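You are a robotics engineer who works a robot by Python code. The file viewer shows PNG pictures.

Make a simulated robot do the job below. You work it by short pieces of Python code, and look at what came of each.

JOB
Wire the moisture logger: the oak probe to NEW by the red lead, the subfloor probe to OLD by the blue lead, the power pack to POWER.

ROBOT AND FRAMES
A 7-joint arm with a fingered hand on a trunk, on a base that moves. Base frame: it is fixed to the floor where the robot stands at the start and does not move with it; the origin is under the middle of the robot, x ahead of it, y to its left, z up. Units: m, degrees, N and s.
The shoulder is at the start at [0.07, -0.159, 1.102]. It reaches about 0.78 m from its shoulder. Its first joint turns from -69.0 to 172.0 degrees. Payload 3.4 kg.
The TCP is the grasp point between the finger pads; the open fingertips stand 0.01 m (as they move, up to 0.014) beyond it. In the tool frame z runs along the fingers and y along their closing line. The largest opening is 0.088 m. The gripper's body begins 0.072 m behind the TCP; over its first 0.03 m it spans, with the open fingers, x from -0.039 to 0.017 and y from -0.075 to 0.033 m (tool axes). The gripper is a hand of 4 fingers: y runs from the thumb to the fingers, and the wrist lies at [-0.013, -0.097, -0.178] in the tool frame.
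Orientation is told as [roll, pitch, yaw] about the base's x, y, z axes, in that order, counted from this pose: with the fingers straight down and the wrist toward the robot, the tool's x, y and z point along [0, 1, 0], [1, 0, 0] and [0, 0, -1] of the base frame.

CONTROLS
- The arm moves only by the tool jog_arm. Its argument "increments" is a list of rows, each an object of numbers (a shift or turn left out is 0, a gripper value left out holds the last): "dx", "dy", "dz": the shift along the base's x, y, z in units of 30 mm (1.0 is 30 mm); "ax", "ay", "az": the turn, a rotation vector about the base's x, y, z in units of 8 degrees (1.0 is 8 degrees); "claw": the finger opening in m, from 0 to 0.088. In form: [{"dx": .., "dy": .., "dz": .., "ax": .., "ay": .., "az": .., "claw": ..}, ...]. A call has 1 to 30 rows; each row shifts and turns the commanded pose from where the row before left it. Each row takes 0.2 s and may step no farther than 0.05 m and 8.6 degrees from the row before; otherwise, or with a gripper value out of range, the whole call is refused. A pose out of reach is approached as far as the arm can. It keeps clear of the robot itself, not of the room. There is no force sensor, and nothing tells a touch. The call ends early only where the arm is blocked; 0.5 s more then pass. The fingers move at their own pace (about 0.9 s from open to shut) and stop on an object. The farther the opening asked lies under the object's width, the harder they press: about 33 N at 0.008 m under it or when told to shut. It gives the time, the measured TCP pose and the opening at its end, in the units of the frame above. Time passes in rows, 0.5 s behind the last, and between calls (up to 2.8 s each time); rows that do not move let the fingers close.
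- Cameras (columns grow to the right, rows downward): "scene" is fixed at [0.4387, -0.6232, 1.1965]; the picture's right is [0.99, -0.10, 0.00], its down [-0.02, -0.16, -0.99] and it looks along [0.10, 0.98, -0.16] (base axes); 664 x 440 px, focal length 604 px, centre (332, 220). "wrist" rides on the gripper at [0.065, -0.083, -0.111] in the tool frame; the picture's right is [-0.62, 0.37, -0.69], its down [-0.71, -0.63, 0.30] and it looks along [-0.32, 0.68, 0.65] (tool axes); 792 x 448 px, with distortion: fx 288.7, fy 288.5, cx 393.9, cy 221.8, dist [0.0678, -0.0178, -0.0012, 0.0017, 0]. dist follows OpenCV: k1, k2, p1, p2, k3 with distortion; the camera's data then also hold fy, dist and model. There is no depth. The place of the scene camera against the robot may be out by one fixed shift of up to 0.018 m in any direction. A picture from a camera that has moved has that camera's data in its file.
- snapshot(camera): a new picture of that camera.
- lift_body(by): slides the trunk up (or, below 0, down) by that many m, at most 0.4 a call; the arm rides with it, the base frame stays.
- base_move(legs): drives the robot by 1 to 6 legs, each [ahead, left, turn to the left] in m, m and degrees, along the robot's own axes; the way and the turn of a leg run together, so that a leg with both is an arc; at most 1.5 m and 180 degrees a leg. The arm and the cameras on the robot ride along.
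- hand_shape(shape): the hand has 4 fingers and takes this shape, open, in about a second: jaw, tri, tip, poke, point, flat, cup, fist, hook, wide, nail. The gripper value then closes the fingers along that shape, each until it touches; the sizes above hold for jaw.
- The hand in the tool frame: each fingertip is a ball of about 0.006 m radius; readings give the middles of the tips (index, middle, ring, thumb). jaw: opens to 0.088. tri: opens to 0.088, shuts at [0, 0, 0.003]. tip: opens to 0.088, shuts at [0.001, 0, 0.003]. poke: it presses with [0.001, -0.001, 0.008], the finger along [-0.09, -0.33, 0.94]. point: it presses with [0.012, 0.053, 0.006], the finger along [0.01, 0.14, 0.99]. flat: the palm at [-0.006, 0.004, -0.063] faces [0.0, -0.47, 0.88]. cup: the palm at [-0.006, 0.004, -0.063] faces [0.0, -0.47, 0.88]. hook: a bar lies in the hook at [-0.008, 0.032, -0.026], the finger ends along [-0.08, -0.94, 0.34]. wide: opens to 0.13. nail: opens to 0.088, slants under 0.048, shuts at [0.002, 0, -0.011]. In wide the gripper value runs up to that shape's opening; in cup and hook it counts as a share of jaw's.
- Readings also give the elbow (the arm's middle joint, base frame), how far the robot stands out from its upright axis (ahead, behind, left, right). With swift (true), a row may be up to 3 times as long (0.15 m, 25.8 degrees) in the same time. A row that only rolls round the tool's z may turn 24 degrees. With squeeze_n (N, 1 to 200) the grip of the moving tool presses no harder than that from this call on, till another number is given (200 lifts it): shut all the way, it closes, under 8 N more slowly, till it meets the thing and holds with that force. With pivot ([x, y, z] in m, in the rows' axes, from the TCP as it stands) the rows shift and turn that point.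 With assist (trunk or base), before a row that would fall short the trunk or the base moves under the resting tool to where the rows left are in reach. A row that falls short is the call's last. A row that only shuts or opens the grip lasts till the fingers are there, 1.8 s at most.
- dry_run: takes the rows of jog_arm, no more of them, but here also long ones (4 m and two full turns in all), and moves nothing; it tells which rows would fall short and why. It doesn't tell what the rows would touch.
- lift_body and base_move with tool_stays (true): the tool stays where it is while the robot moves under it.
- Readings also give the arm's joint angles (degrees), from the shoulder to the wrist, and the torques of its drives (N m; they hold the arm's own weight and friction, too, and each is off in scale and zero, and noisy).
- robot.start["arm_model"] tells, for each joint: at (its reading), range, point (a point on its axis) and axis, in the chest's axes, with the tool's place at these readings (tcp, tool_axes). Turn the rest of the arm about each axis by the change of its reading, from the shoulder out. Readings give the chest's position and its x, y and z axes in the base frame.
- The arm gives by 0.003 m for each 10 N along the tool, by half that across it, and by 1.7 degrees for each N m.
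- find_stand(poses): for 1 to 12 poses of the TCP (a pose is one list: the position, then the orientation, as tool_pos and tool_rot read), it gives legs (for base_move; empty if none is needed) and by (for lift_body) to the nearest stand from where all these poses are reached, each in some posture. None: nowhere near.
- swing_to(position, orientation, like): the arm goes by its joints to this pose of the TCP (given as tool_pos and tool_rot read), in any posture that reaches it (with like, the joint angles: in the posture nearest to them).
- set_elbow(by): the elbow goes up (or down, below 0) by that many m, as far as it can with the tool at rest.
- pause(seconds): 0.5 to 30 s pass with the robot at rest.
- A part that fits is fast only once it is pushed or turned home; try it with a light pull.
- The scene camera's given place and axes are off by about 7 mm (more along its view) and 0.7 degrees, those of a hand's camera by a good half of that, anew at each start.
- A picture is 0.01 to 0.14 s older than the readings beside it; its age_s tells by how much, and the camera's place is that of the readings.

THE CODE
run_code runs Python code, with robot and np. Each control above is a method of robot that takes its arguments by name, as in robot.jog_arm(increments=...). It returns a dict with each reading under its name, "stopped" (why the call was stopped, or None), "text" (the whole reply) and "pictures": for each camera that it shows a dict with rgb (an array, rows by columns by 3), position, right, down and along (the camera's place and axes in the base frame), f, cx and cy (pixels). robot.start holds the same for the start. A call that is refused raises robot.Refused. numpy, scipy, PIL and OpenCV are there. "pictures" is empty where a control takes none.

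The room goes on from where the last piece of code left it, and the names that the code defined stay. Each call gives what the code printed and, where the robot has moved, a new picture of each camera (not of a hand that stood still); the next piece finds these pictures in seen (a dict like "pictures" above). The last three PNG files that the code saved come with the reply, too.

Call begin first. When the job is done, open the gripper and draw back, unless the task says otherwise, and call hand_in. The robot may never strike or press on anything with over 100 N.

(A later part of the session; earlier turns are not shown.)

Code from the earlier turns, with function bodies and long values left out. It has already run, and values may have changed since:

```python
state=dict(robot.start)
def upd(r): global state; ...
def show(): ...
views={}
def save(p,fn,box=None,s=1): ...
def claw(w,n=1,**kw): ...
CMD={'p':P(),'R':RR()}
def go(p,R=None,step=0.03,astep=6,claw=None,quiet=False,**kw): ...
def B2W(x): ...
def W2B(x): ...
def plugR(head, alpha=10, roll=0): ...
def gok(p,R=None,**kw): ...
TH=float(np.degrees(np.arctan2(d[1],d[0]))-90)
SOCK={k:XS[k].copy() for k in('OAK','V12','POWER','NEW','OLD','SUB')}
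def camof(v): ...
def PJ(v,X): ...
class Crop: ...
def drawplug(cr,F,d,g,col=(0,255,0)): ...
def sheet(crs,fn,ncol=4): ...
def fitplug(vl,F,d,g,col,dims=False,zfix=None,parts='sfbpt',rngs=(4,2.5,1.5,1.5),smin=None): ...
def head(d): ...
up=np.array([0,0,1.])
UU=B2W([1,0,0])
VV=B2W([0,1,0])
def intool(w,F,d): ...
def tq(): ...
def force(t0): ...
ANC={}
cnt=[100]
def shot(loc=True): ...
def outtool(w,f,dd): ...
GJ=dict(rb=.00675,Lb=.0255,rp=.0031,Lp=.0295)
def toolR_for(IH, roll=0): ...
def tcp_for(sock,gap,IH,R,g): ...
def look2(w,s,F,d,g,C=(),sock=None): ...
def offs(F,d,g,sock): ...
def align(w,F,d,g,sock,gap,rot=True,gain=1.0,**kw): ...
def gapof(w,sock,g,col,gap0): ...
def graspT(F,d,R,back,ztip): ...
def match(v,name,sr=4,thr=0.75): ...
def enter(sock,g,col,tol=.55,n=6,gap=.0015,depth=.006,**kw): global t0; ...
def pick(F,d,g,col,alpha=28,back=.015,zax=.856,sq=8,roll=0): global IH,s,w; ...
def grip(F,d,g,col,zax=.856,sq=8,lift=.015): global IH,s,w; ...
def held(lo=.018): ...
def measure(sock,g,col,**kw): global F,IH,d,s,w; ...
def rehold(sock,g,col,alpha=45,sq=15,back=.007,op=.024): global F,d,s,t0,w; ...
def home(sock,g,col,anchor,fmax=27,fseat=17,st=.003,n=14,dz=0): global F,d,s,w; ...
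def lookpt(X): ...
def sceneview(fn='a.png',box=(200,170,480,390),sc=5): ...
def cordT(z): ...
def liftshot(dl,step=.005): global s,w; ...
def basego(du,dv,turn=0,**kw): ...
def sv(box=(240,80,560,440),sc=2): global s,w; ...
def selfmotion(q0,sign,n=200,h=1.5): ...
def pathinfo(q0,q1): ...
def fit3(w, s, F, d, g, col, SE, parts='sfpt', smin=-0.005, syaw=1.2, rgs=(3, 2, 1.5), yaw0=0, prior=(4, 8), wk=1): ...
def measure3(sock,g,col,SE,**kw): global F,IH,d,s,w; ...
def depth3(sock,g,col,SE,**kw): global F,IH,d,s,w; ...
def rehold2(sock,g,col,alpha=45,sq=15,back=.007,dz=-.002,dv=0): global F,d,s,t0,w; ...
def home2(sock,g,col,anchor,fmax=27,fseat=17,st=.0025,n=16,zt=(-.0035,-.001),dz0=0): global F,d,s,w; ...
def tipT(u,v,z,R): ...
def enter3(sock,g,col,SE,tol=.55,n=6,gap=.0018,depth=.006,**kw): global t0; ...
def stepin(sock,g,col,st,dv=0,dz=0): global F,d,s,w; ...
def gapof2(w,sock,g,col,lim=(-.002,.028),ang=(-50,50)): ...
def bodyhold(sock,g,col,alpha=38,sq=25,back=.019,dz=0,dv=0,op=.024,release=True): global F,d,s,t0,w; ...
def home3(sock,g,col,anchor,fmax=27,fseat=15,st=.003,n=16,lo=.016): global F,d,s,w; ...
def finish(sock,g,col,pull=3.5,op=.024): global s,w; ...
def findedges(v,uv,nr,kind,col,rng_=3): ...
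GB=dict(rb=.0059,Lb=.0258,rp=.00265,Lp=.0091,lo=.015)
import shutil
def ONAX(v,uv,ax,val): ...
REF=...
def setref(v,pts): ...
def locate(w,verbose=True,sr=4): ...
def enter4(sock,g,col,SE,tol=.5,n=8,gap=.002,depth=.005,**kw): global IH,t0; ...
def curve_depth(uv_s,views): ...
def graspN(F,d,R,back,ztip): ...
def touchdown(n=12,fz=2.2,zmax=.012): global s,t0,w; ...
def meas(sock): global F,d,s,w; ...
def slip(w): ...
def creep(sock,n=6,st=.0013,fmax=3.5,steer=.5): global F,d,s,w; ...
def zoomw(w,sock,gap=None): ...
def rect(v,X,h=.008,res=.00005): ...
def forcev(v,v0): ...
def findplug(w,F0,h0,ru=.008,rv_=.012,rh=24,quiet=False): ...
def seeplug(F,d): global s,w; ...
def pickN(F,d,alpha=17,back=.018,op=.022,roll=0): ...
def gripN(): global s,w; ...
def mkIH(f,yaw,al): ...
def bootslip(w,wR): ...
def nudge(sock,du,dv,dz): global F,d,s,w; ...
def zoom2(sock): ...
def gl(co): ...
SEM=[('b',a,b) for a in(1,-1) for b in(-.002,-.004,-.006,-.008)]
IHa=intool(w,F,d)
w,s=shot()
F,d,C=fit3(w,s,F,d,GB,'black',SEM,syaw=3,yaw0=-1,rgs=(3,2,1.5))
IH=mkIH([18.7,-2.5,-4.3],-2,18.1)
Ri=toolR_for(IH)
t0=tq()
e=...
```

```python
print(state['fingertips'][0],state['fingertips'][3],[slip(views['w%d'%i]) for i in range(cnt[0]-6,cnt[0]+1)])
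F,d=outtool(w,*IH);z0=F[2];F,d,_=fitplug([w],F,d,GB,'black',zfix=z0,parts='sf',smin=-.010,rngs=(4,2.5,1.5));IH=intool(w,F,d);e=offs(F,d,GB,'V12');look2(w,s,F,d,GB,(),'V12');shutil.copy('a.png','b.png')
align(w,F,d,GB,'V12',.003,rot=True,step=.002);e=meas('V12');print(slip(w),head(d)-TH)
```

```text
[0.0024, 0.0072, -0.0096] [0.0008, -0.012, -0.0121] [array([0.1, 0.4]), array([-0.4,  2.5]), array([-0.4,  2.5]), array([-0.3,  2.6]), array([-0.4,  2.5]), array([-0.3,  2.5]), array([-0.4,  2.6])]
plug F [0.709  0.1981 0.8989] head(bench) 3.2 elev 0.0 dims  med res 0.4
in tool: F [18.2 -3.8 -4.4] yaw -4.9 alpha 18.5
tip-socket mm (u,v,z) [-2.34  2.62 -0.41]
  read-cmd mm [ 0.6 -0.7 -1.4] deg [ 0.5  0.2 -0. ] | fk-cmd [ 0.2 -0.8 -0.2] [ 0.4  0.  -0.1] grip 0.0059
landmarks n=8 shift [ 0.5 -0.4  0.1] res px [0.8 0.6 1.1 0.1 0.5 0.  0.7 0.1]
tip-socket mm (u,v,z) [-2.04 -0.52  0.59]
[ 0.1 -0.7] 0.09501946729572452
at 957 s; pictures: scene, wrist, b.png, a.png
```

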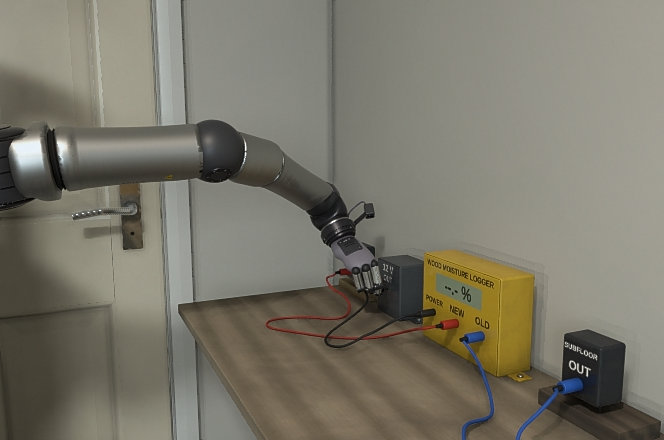

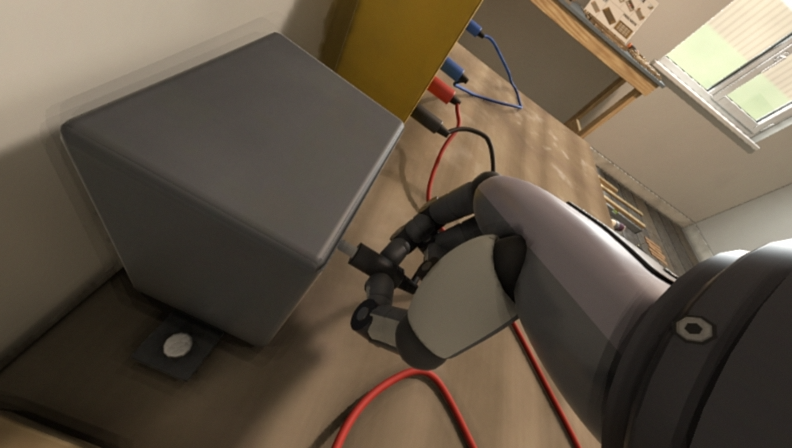

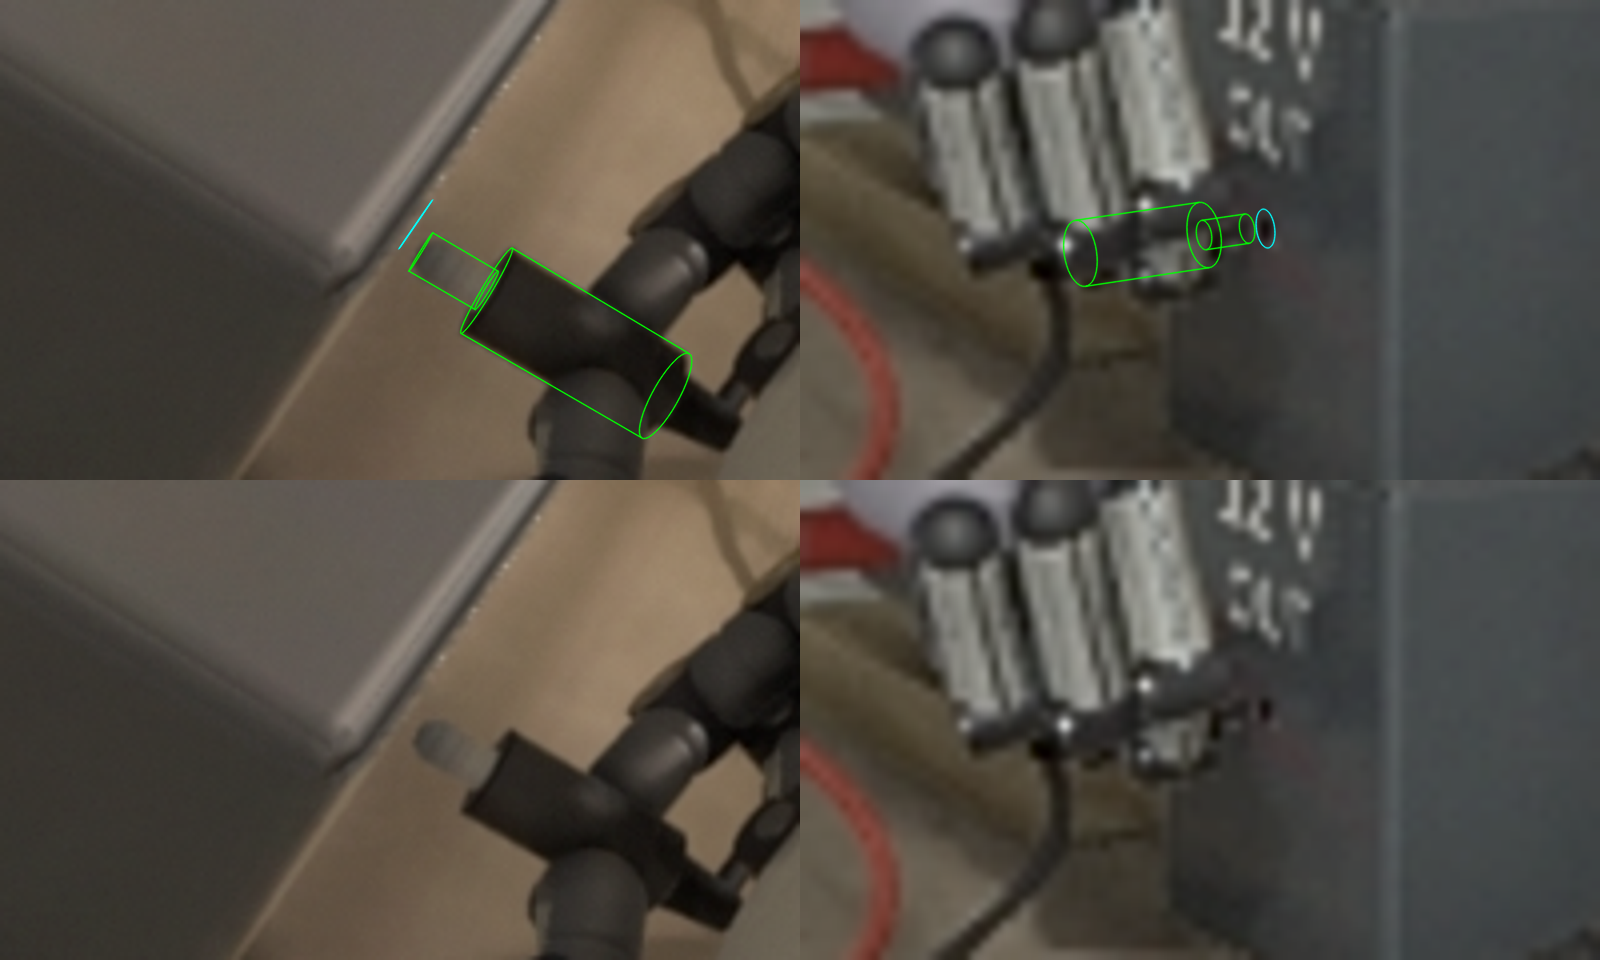

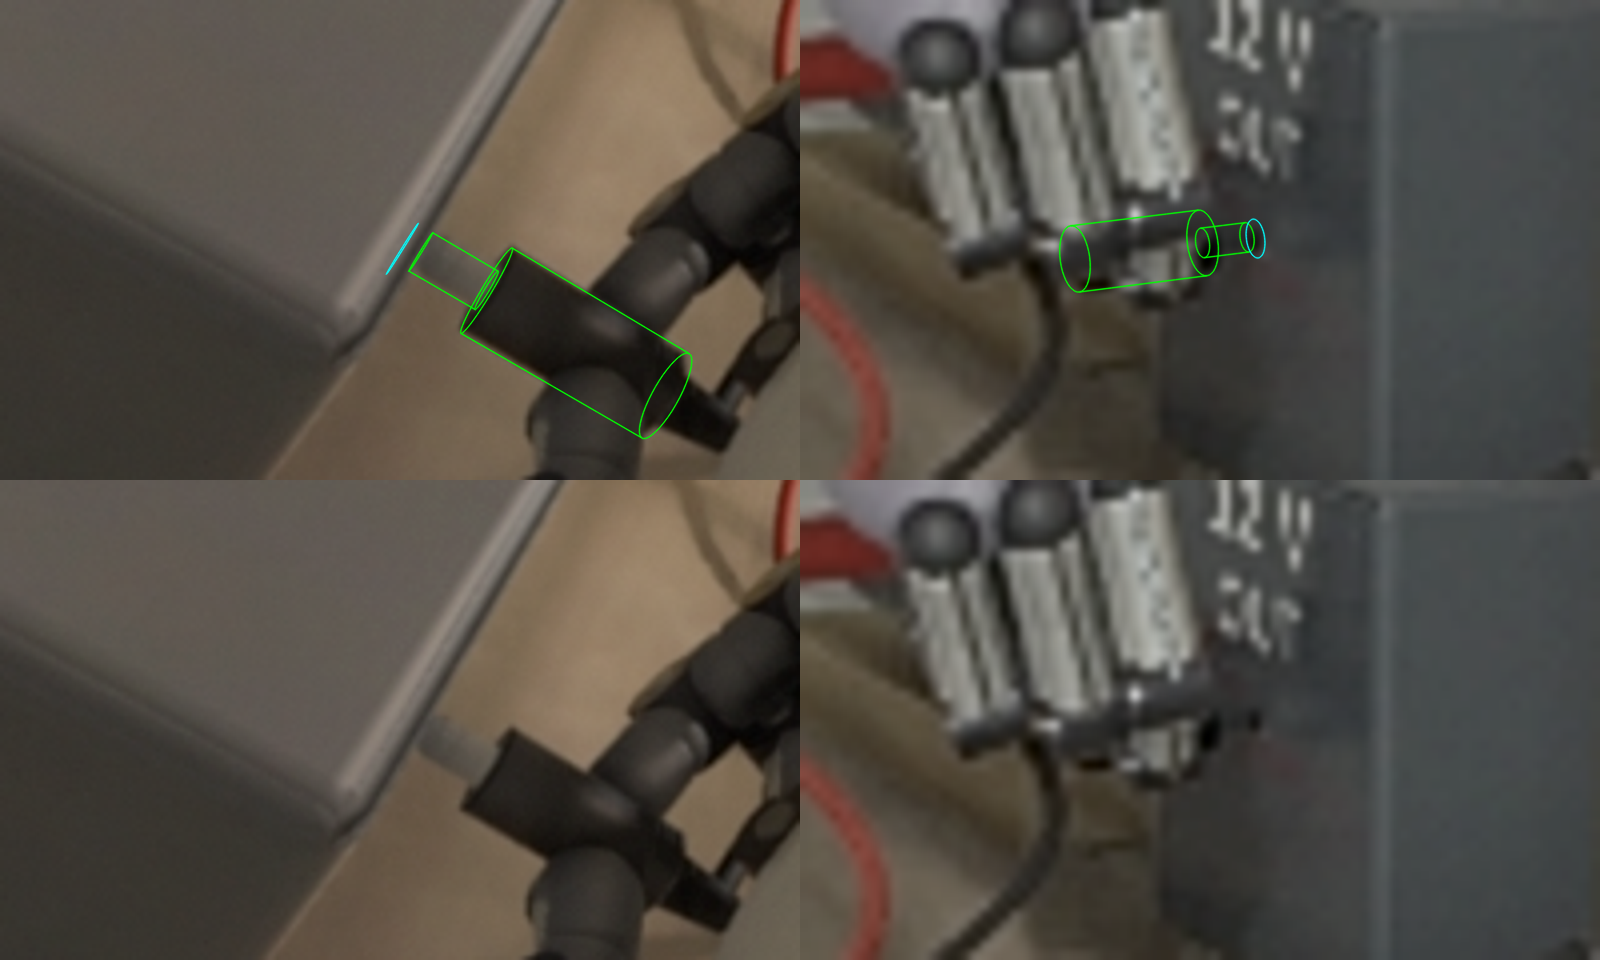

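```python
t0=tq();wR=w
e,f,sl=nudge('V12',0.3,.6,-.5)
for i in range(9):
    k=.45
    e,f,sl=nudge('V12',1.0,-k*(e[1]-.3),-k*e[2]);print('   depth',round(e[0]-sl[0],1))
    if np.linalg.norm(f)>5 or sl[0]>2: break
zoom2('V12')
```

```text
tip [-1.8  0.8 -0. ] F [-0.7  0.8  0.1] boot back/side [-0.05  0.17  1.  ] 0.0059 [0.0024, 0.0072, -0.0096] [0.0022, -0.0129, -0.0123]
tip [-0.8  0.2  0.1] F [-1.1  0.2  0.9] boot back/side [-0.05  0.17  1.  ] 0.0059 [0.0024, 0.0072, -0.0096] [0.0022, -0.0129, -0.0123]
   depth -0.8
tip [-0.6  0.2  0.3] F [-0.4 -0.1 -0.6] boot back/side [0.   0.   0.99] 0.0059 [0.0024, 0.0072, -0.0096] [0.0022, -0.0129, -0.0123]
   depth -0.6
tip [0.2 0.3 0.3] F [-2.2 -0.2  0.4] boot back/side [ 0.11 -0.06  0.98] 0.0059 [0.0024, 0.0072, -0.0096] [0.0022, -0.0129, -0.0123]
   depth 0.1
tip [ 0.7 -0.1 -0.1] F [-2.9  0.1  0.8] boot back/side [ 0.11 -0.06  0.98] 0.0059 [0.0024, 0.0072, -0.0096] [0.0022, -0.0129, -0.0123]
   depth 0.6
tip [2.1 0.8 0.1] F [-3.9  0.2  0. ] boot back/side [ 0.27 -0.29  0.94] 0.0057 [0.0032, 0.0068, -0.0104] [0.0022, -0.0112, -0.0119]
   depth 1.8
tip [ 2.3  0.8 -0. ] F [-4.6  0.6  0.5] boot back/side [ 0.48 -0.68  0.93] 0.0048 [0.0032, 0.0068, -0.0104] [0.0022, -0.0112, -0.0119]
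   depth 1.8
tip [ 2.7  0.6 -0.1] F [-5.8  0.8  0.5] boot back/side [ 0.37 -0.62  0.93] 0.0047 [0.0032, 0.0068, -0.0104] [0.0022, -0.0112, -0.0119]
   depth 2.3
at 961 s; pictures: scene, wrist, a.png
```

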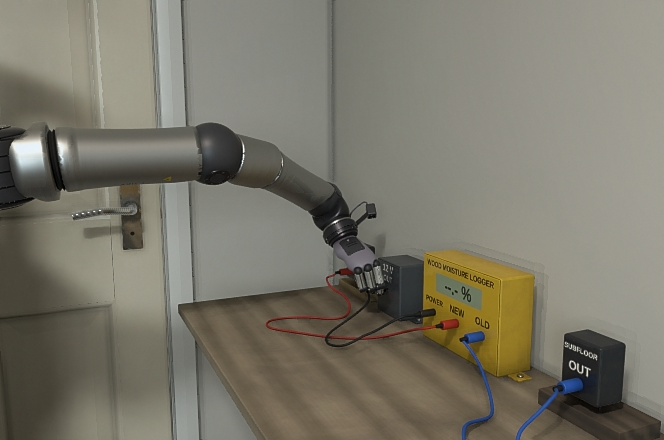

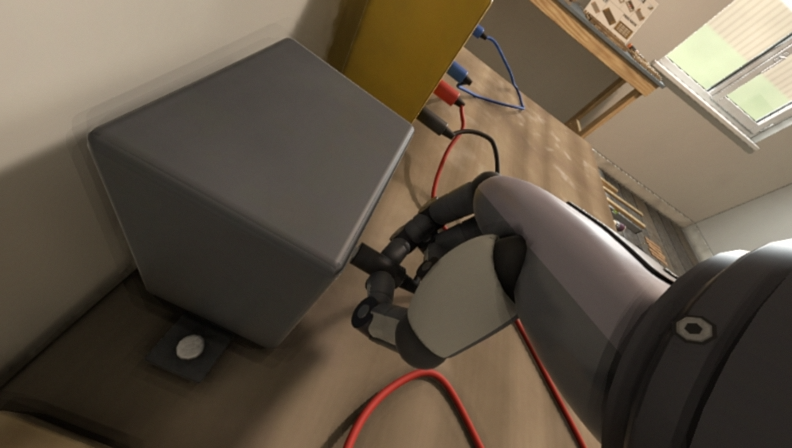

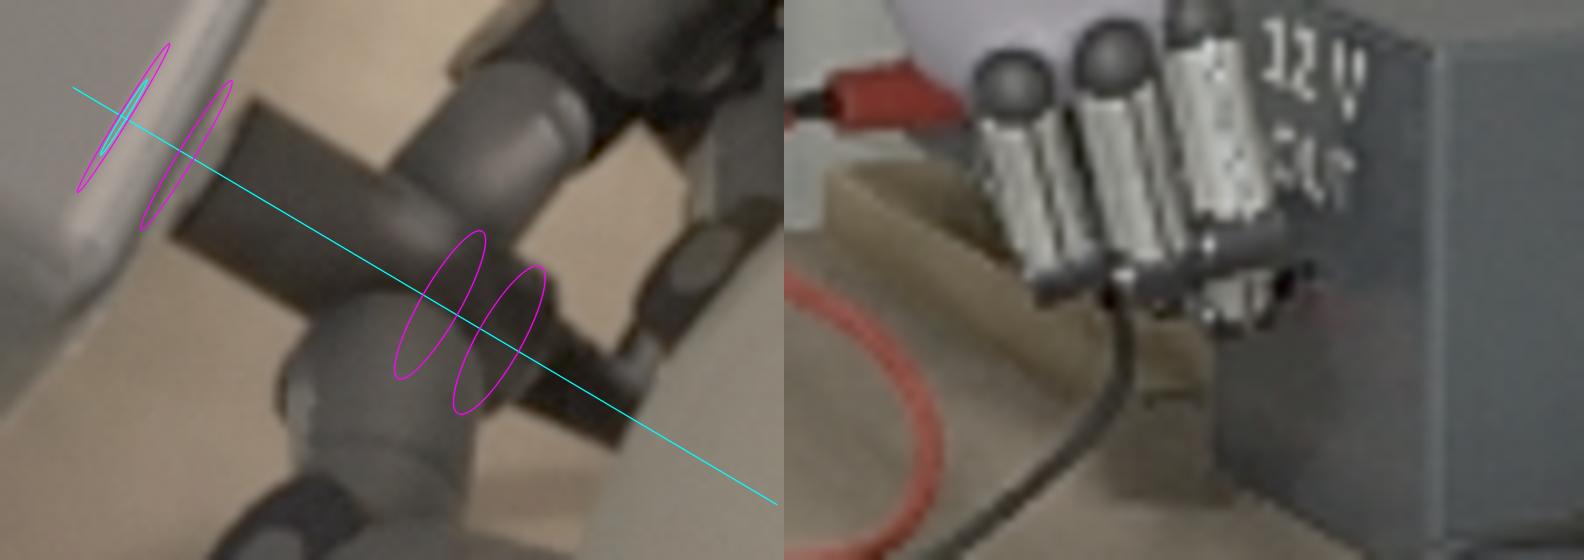

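```python
for i in range(12):
    e,f,sl=nudge('V12',1.1,-.4*(e[1]-.9),-.4*e[2]);print('   depth',round(e[0]-sl[0],1))
    if np.linalg.norm(f)>13.5 or sl[0]>2.4 or abs(sl[1])>1.8 or state['grip_width']<.0026 or e[0]-sl[0]>9.8: break
zoom2('V12')
```

```text
tip [3.5 0.7 0.5] F [-5.7  0.8 -0.4] boot back/side [ 0.54 -0.85  0.91] 0.0047 [0.0032, 0.0068, -0.0104] [0.0022, -0.0112, -0.0119]
   depth 2.9
tip [3.9 0.5 0.6] F [-7.1  0.9  0. ] boot back/side [ 0.59 -1.02  0.91] 0.0047 [0.0032, 0.0068, -0.0104] [0.0022, -0.0112, -0.0119]
   depth 3.3
tip [4.8 0.4 0.4] F [-9.   0.8  0.5] boot back/side [ 0.59 -1.02  0.9 ] 0.0047 [0.0032, 0.0068, -0.0104] [0.0012, -0.0115, -0.0126]
   depth 4.2
tip [5.5 0.2 0. ] F [-10.    0.7   0.8] boot back/side [ 0.59 -1.02  0.9 ] 0.0048 [0.0032, 0.0068, -0.0104] [0.0012, -0.0115, -0.0126]
   depth 4.9
tip [ 6.   0.3 -0.5] F [-11.1   0.    0.5] boot back/side [ 0.64 -0.91  0.89] 0.0049 [0.0032, 0.0068, -0.0104] [0.0012, -0.0115, -0.0126]
   depth 5.4
tip [ 6.6 -0.1 -0.1] F [-12.6  -0.4   0.2] boot back/side [ 0.7  -1.08  0.88] 0.0049 [0.0032, 0.0068, -0.0104] [0.0012, -0.0115, -0.0126]
   depth 5.9
tip [ 9.6  0.4 -0.7] F [-9.9 -0.5  0.9] boot back/side [ 0.7  -0.8   0.88] 0.0049 [0.0032, 0.0068, -0.0104] [0.0012, -0.0115, -0.0126]
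   depth 8.9
tip [ 9.7  0.4 -0.7] F [-9.6 -0.3  0.3] boot back/side [ 0.54 -0.85  0.88] 0.0049 [0.0032, 0.0068, -0.0104] [0.0012, -0.0115, -0.0126]
   depth 9.1
tip [11.   0.5 -0.2] F [-12.8  -1.   -0.4] boot back/side [ 0.64 -0.91  0.87] 0.0049 [0.0032, 0.0068, -0.0104] [0.0012, -0.0115, -0.0126]
   depth 10.3
at 965 s; pictures: scene, wrist, a.png
```

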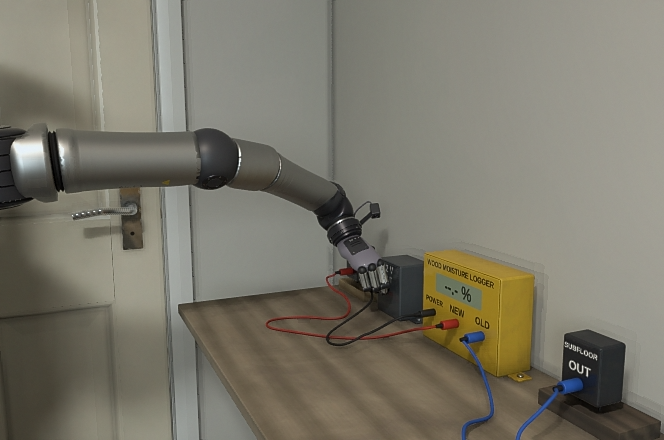

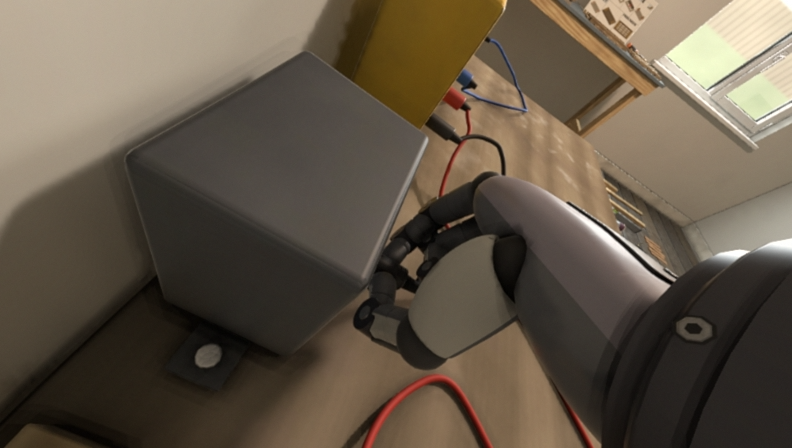

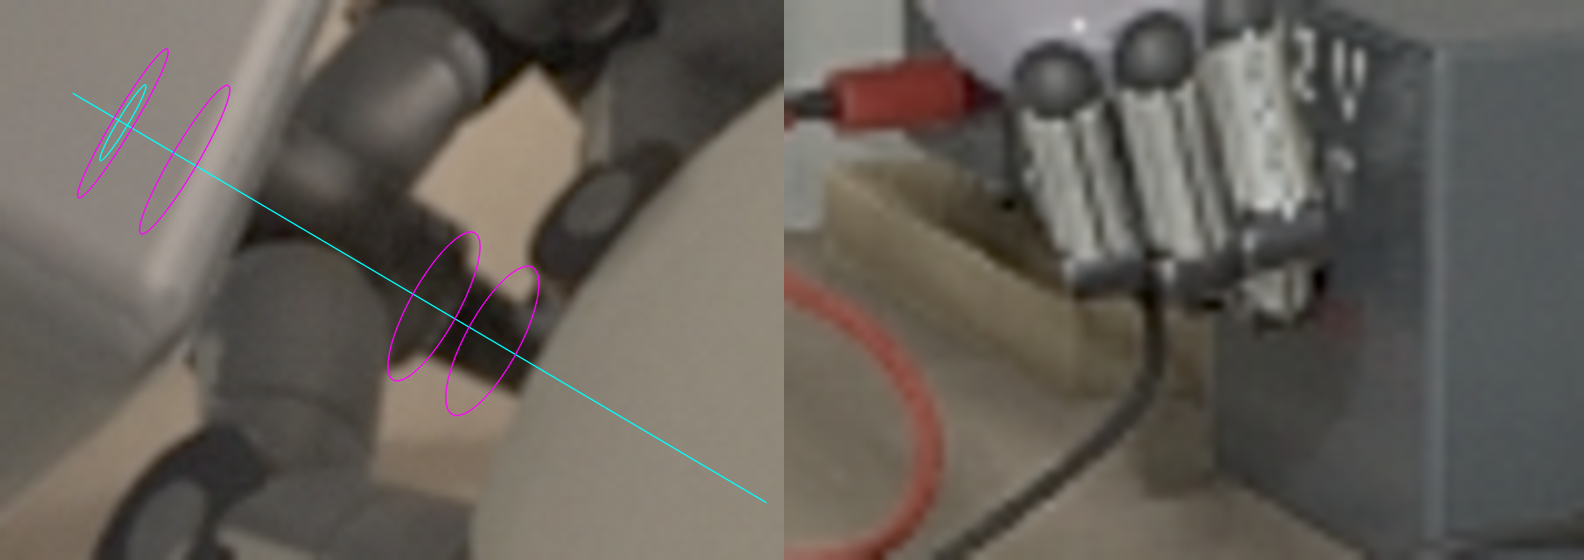

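```python
for i in range(3):
    e,f,sl=nudge('V12',1.0,0,0);print('   depth',round(e[0]-sl[0],1))
    if -f[0]>15.5: break
e,f,sl=nudge('V12',-4.5,-.5,0)
for i in range(8):
    e,f,sl=nudge('V12',-1.3,.1*f[1],.1*f[2]);print('   depth',round(e[0]-sl[0],1))
    if f[0]>3: break
e,f,sl=nudge('V12',2.2,0,0)
claw(.022,squeeze_n=8);go(CMD['p']+B2W([-.003,0,.003]),step=.003,quiet=True);go(CMD['p']+B2W([-.006,0,.02]),step=.005,quiet=True);im=sv((280,230,480,370),4);print(W2B(force(t0)).round(1));save(im,'b.png')
```

```text
tip [11.5  0.6 -0.1] F [-14.7  -1.5  -0.7] boot back/side [ 0.64 -0.91  0.86] 0.0049 [0.0032, 0.0068, -0.0104] [0.0008, -0.0099, -0.0111]
   depth 10.9
tip [11.7  0.8 -0.3] F [-16.   -1.5   0.4] boot back/side [ 0.76 -0.97  0.85] 0.0049 [0.0032, 0.0068, -0.0104] [0.0006, -0.0105, -0.0127]
   depth 10.9
tip [10.9  0.8 -0.1] F [-9.4 -0.5 -0.7] boot back/side [ 0.48 -0.96  0.85] 0.0049 [0.0032, 0.0068, -0.0104] [0.001, -0.0112, -0.012]
tip [10.1  0.9 -0.5] F [-5.9 -0.7 -0.6] boot back/side [ 0.26 -0.84  0.88] 0.0049 [0.0032, 0.0068, -0.0104] [0.0021, -0.0107, -0.0123]
   depth 9.9
tip [ 9.9  1.  -0.7] F [-2.9 -1.2 -0.1] boot back/side [ 0.15 -0.78  0.88] 0.0049 [0.0032, 0.0068, -0.0104] [0.0021, -0.0107, -0.0123]
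   depth 9.8
tip [ 8.9  1.6 -0.5] F [-0.  -1.1 -1. ] boot back/side [ 0.15 -0.51  0.9 ] 0.0048 [0.0032, 0.0068, -0.0104] [0.0027, -0.01, -0.0125]
   depth 8.8
tip [ 8.4  1.8 -0.9] F [ 1.8 -0.1  0.3] boot back/side [-0.29 -0.27  0.9 ] 0.0048 [0.0032, 0.0068, -0.0104] [0.0046, -0.011, -0.0115]
   depth 8.7
tip [ 7.8  2.  -0.9] F [4.  1.1 0.7] boot back/side [-0.51 -0.15  0.92] 0.0048 [0.0032, 0.0068, -0.0104] [0.0046, -0.011, -0.0115]
   depth 8.3
tip [ 8.3  1.9 -1.2] F [0.8 1.  1.4] boot back/side [-0.28  0.01  0.91] 0.0049 [0.0032, 0.0068, -0.0104] [0.0046, -0.011, -0.0115]
[-0.1  0.1 -0.4]
at 973 s; pictures: scene, wrist, b.png
```

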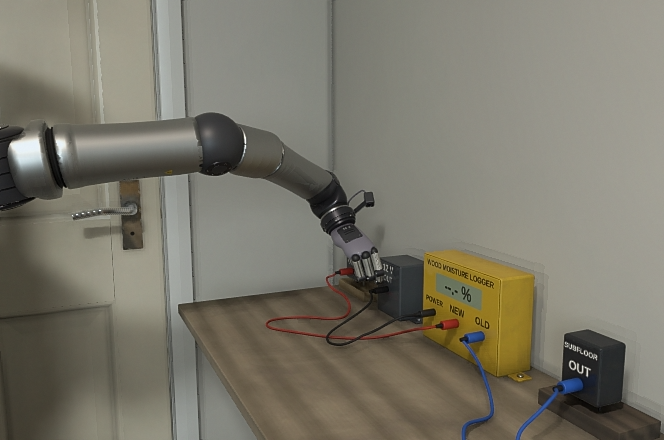

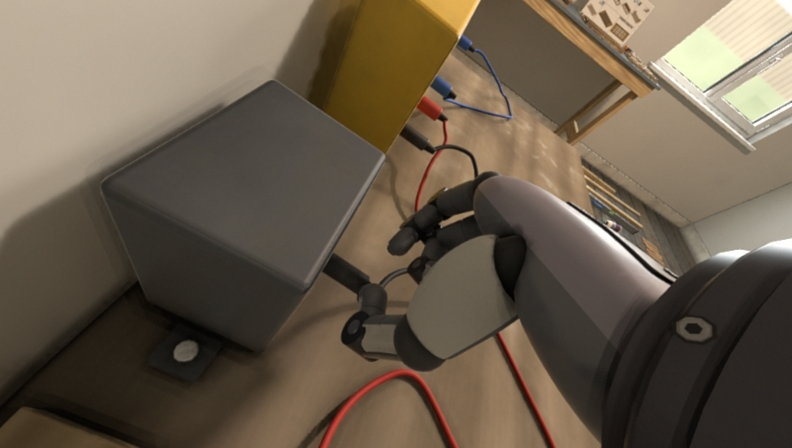

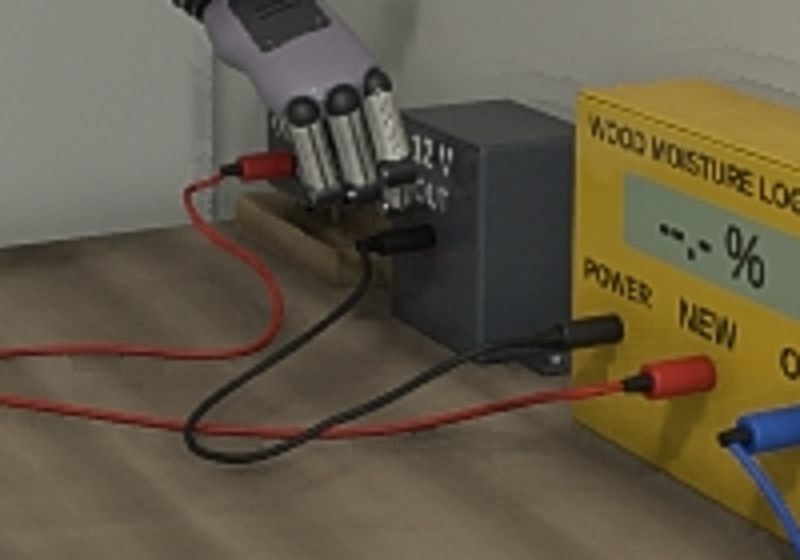

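```python
go(CMD['p']+B2W([-.04,0,.0]),step=.008,quiet=True);REF['w']=None;ANC_V=ANC.pop('V12');w,s=shot();print('gap',gapof2(w,'V12',GB,'black'),W2B(camof(w)[0]))
def zoomplug(w,sock,g,sc=10):
    a=Crop(w,PJ(w,SOCK[sock]-.016*UU)[0],(48,34),sc,1.8);raw=a.im.copy();drawplug(a,SOCK[sock],UU,g);return np.vstack([a.im,raw])
save(zoomplug(w,'V12',GB),'a.png')
F,d,_=fitplug([w],SOCK['V12'].copy(),UU.copy(),GB,'black',zfix=SOCK['V12'][2],parts='sb',rngs=(3,2,1.5));print(W2B(F-SOCK['V12'])*1e3)
```

```text
locate n=6 shift [ 0.2 -0.1  0.1] rms px 0.18 sd [0.1  0.2  0.25]
gap 0.0 [0.6847 0.2762 1.0396]
plug F [0.7203 0.1963 0.8993] head(bench) -4.1 elev 0.0 dims  med res 0.36
[-0.1281  0.2967 -0.0217]
at 975 s; pictures: scene, wrist, a.png
```

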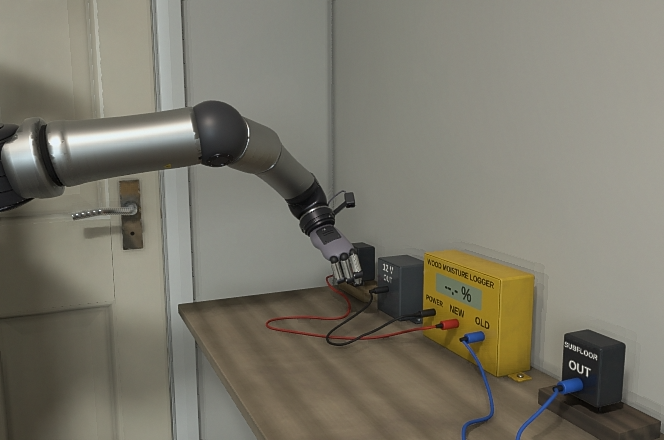

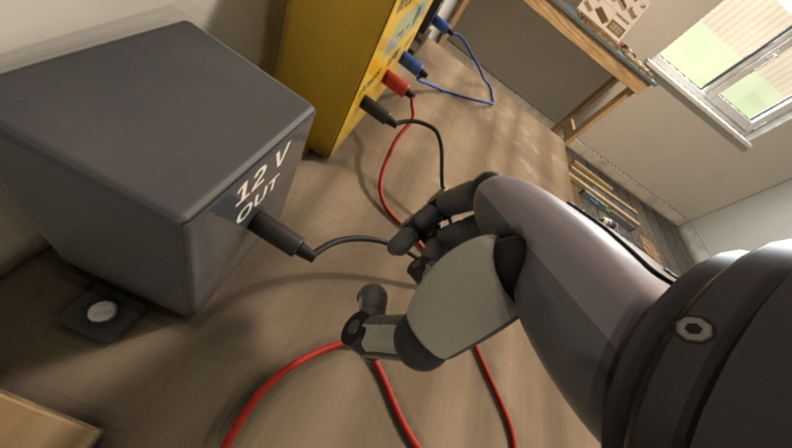

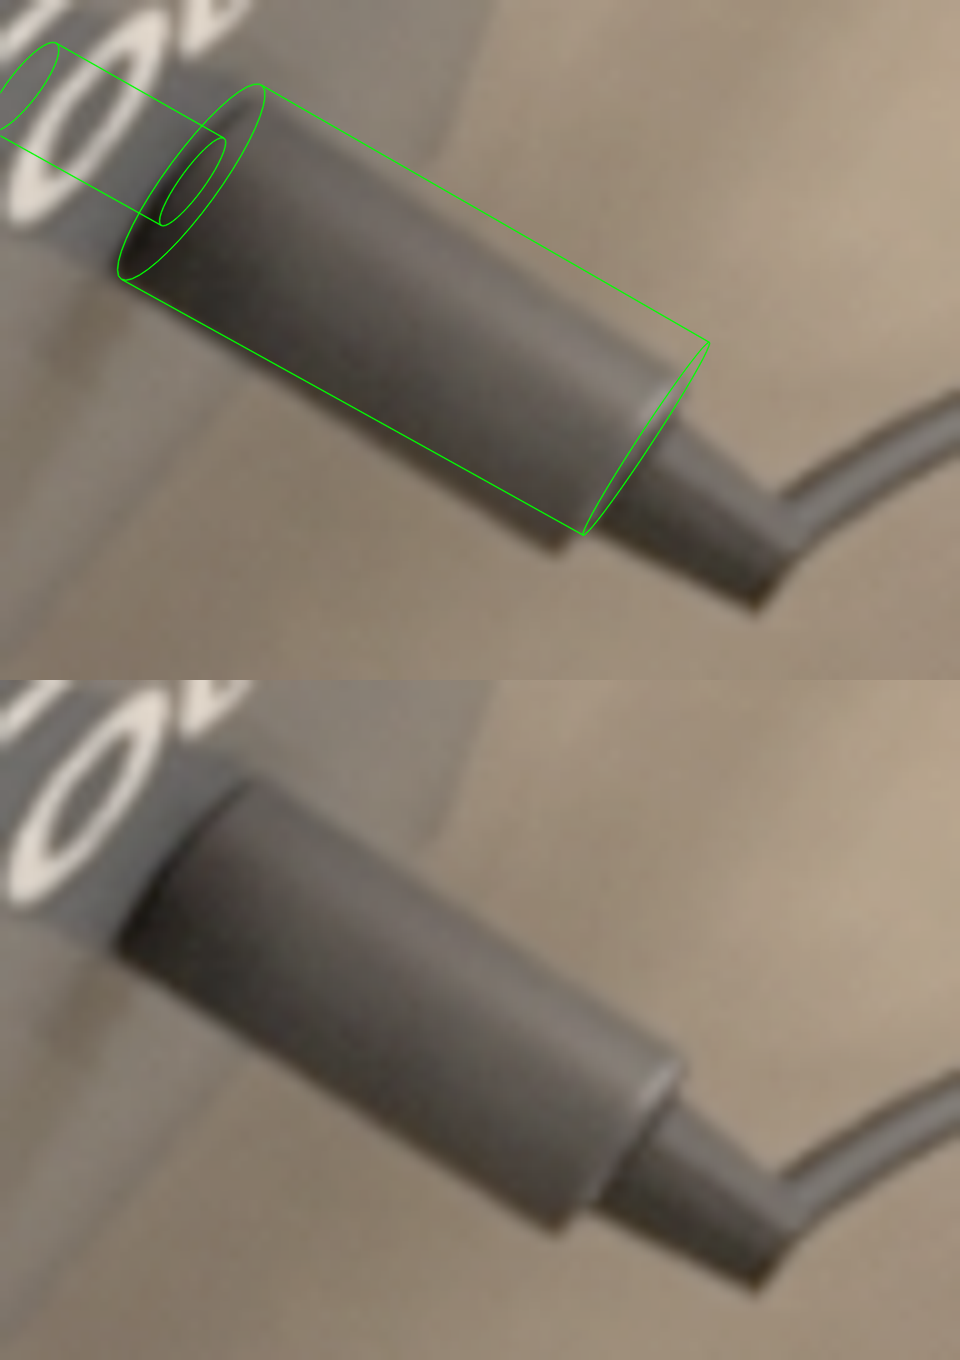

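```python
w1=w
gok(B2W([.60,.13,.955]),plugR(TH+25,20),step=.012,astep=5,quiet=True);w,s=shot();w2=w
for sk in('V12','POWER'): print(sk,'gap',gapof2(w,sk,GB,'black'),PJ(w,SOCK[sk]))
ims=[]
for sk in('V12','POWER'):
    for vv_,hw,sc in((w,(40,28),10),(s,(20,14),20)):
        a=Crop(vv_,PJ(vv_,SOCK[sk]-.016*UU)[0],hw,sc,2.0);drawplug(a,SOCK[sk],UU,GB);ims.append(a)
sheet(ims,'a.png',2)
```

```text
locate n=11 shift [ 0.1 -0.   0.2] rms px 0.09 sd [0.09 0.07 0.14]
V12 gap 0.027500000000000004 [[132.3861 192.4253]]
POWER gap 0.0 [[341.5    149.7051]]
at 977 s; pictures: scene, wrist, a.png
```

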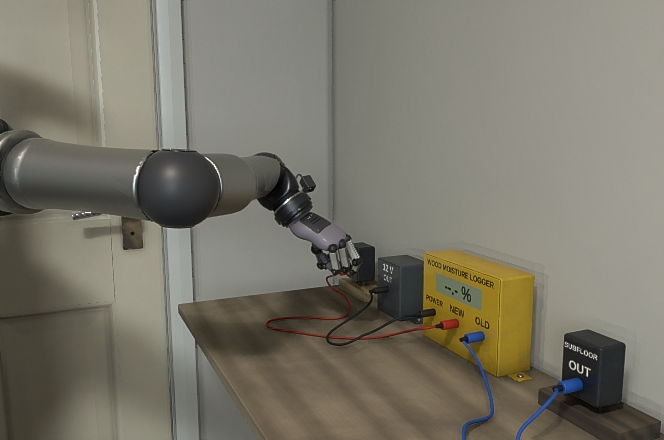

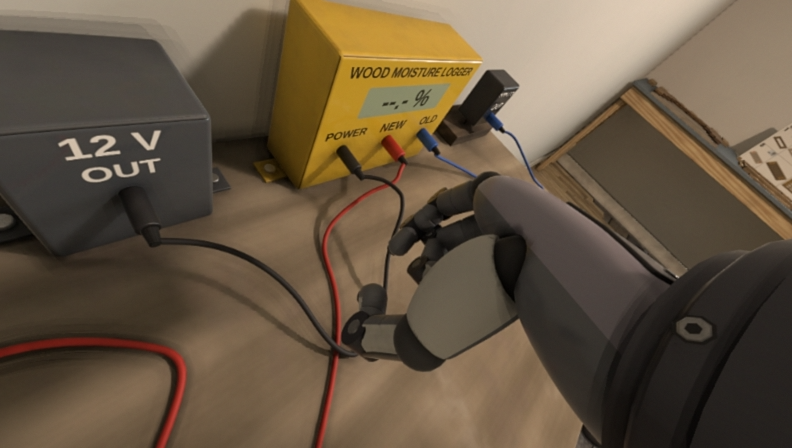

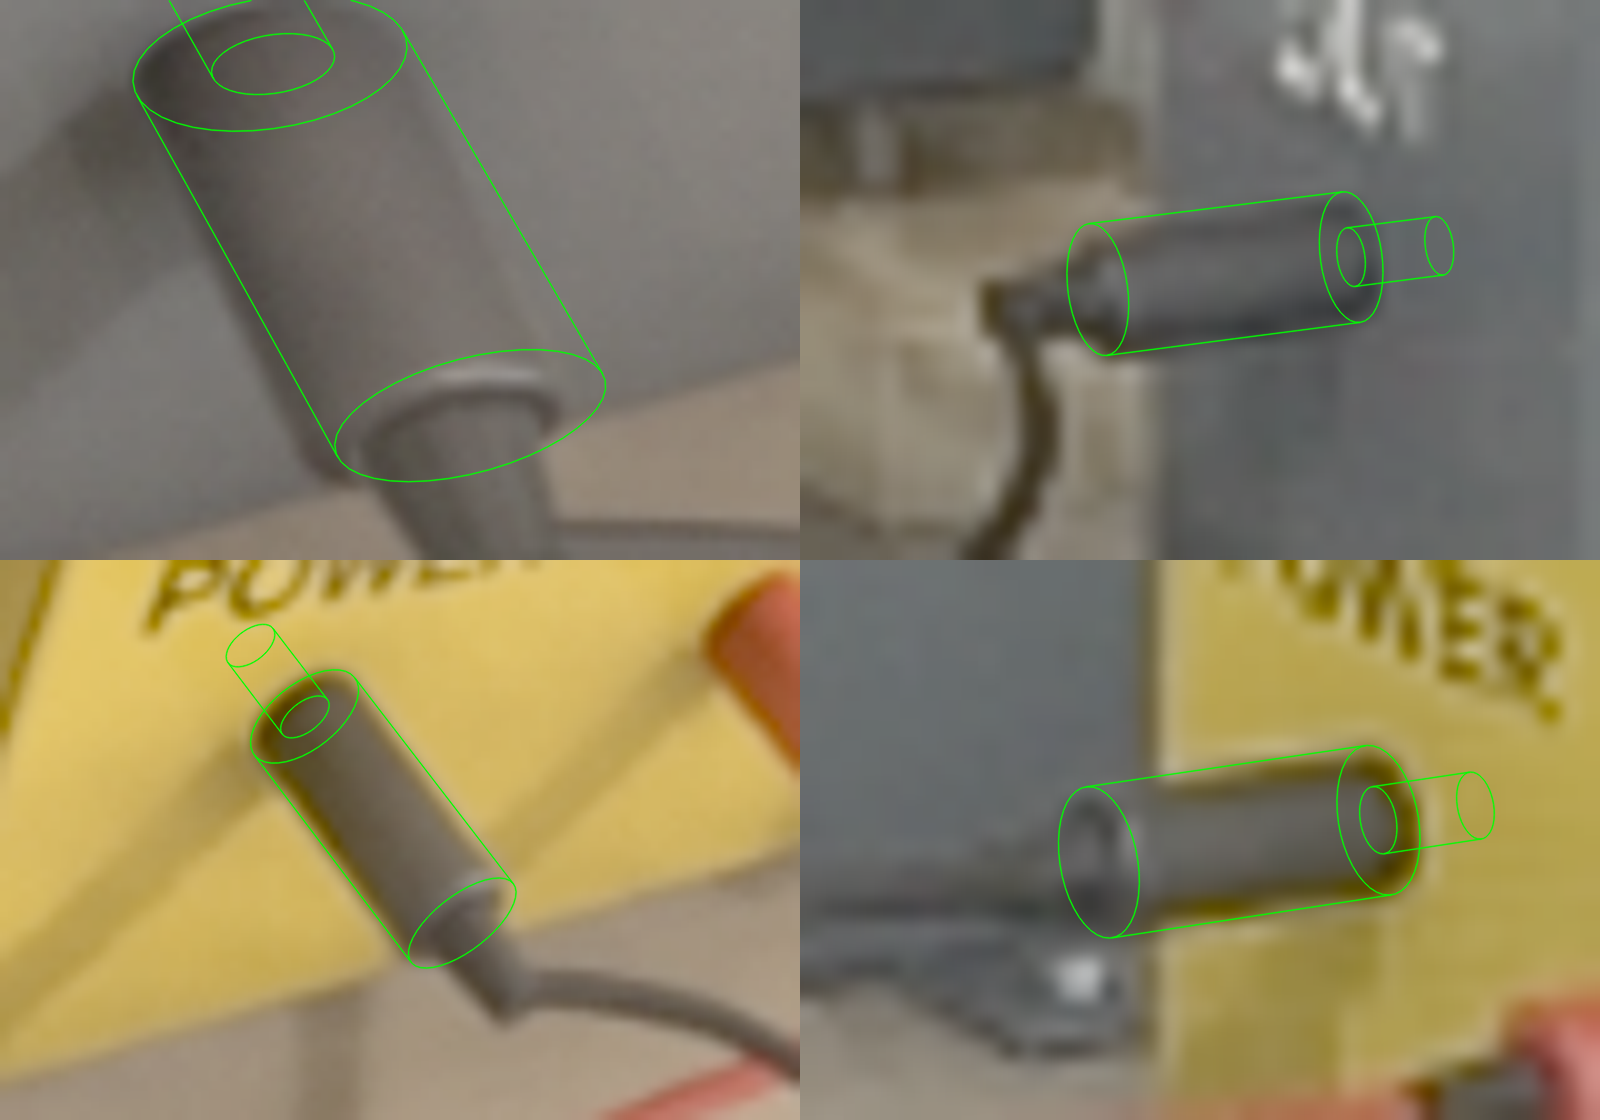

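```python
ims=[]
def chk(sk,col):
    print(sk,'gap mm',round(gapof2(w,sk,GJ,col,lim=(-.002,.012))*1e3,2),PJ(w,SOCK[sk]).round(0))
    for vv_,hw,sc in((w,(33,24),6),(s,(25,18),8)):
        a=Crop(vv_,PJ(vv_,SOCK[sk]-.014*UU)[0],hw,sc,1.4);drawplug(a,SOCK[sk],UU,{**GJ,'Lp':.0001});ims.append(a)
gok(B2W([.60,.27,.975]),plugR(TH+20,25),step=.02,astep=5,quiet=True);w,s=shot();chk('OAK','red')
gok(B2W([.60,-.04,.985]),plugR(TH+10,25),step=.025,astep=5,quiet=True);w,s=shot();chk('NEW','red');chk('OLD','blue');chk('SUB','blue')
sheet(ims,'a.png',4)
```

```text
locate n=12 shift [-0.1  0.2 -0.1] rms px 0.12 sd [0.11 0.07 0.15]
OAK gap mm -1.25 [[113. 251.]]
locate n=7 shift [ 0.5 -0.6 -0.4] rms px 0.11 sd [0.11 0.1  0.17]
NEW gap mm 0.0 [[179. 245.]]
OLD gap mm 1.0 [[253. 203.]]
SUB gap mm 0.25 [[369. 135.]]
at 983 s; pictures: scene, wrist, a.png
```

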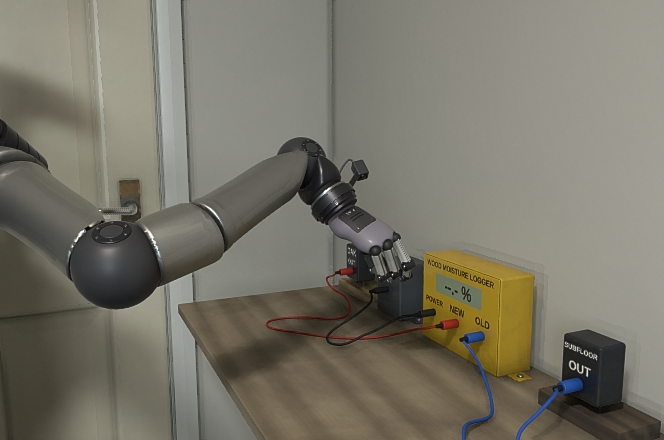

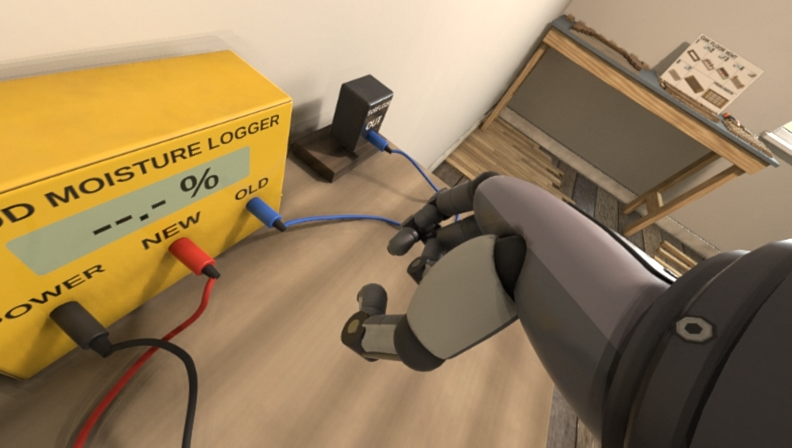

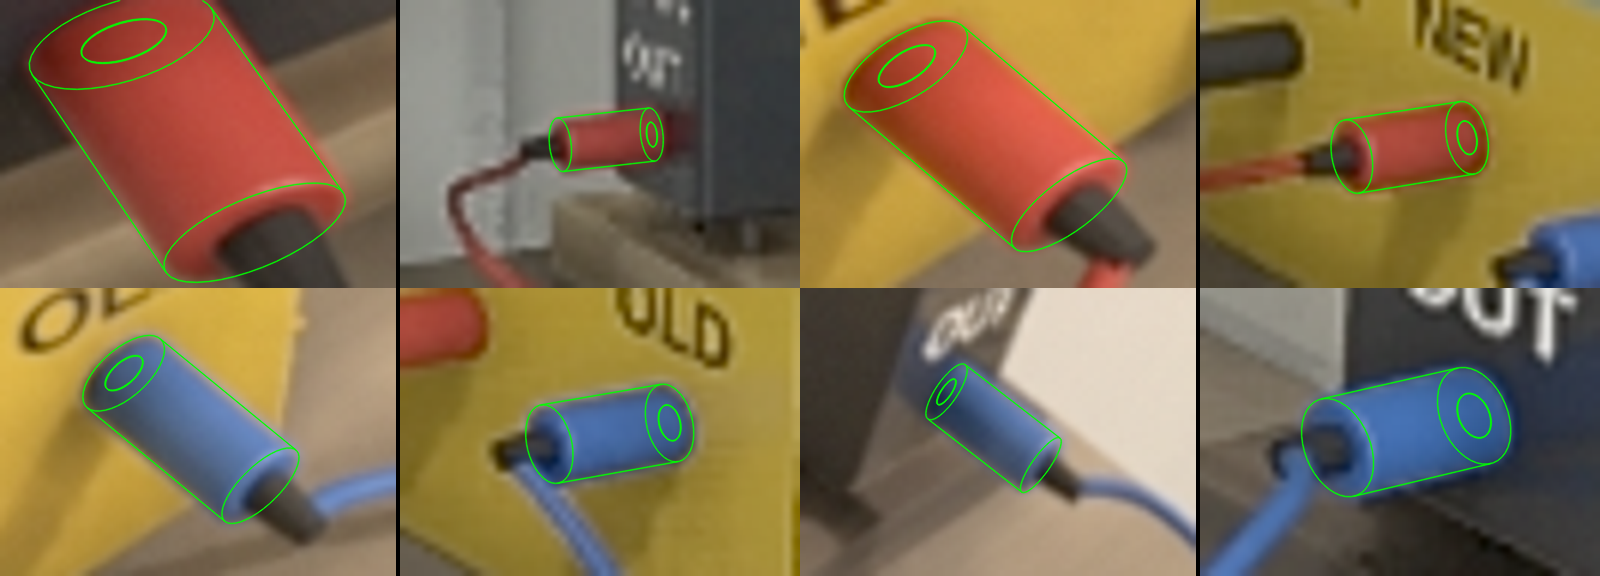

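```python
for sk,col in(('NEW','red'),('OLD','blue')):
    F,d,_=fitplug([w],SOCK[sk].copy(),UU.copy(),GJ,col,zfix=SOCK[sk][2],parts='sb',rngs=(2.5,1.5));print(sk,(W2B(F-SOCK[sk])*1e3).round(1))
print('elbow',W2B(np.array(state['elbow'])));s_before=s
gok(B2W([.47,.09,1.06]),plugR(TH+35,15),step=.025,astep=5);upd(robot.hand_shape(shape='jaw'));claw(.088,squeeze_n=200);upd(robot.pause(seconds=5));w,s=shot();show()
save(s,'a.png',(240,220,650,440),3.5);print('scene change near plugs',[round(float(np.abs(Crop(s,PJ(s,SOCK[k]-.015*UU)[0],(10,5),1,1).im.astype(float)-Crop(s_before,PJ(s,SOCK[k]-.015*UU)[0],(10,5),1,1).im).mean()),1) for k in SOCK])
```

```text
plug F [ 0.721  -0.014   0.8994] head(bench) 0.2 elev -0.0 dims  med res 0.03
NEW [ 0.3 -0.   0. ]
plug F [ 0.7214 -0.074   0.8994] head(bench) -0.1 elev -0.0 dims  med res 0.32
OLD [0.6 0.  0. ]
elbow [ 0.2479 -0.0826  1.0526]
  read-cmd mm [-0.  -1.7  0.5] deg [ 0.1  0.2 -0.4] | fk-cmd [-1.  -2.3  0.6] [ 0.1  0.1 -0.5] grip 0.0225
locate n=10 shift [ 0.  -0.4 -0.8] rms px 0.09 sd [0.17 0.22 0.23]
t 991.9 pos [0.4165, 0.2337, 1.0608] rot [15.1, 0.2, -36.8] grip 0.0874 q [113.3, 113.8, 92.1, 137.6, 58.2, 115.9, -70.6] base [-0.1069, 0.1983, 59.8] chest [-0.1064, 0.2001, 1.1453] elbow [0.2534, -0.0208, 1.1103]
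scene change near plugs [1.2, 8.4, 3.1, 1.0, 0.9, 0.8]
at 992 s; pictures: scene, wrist, a.png
```

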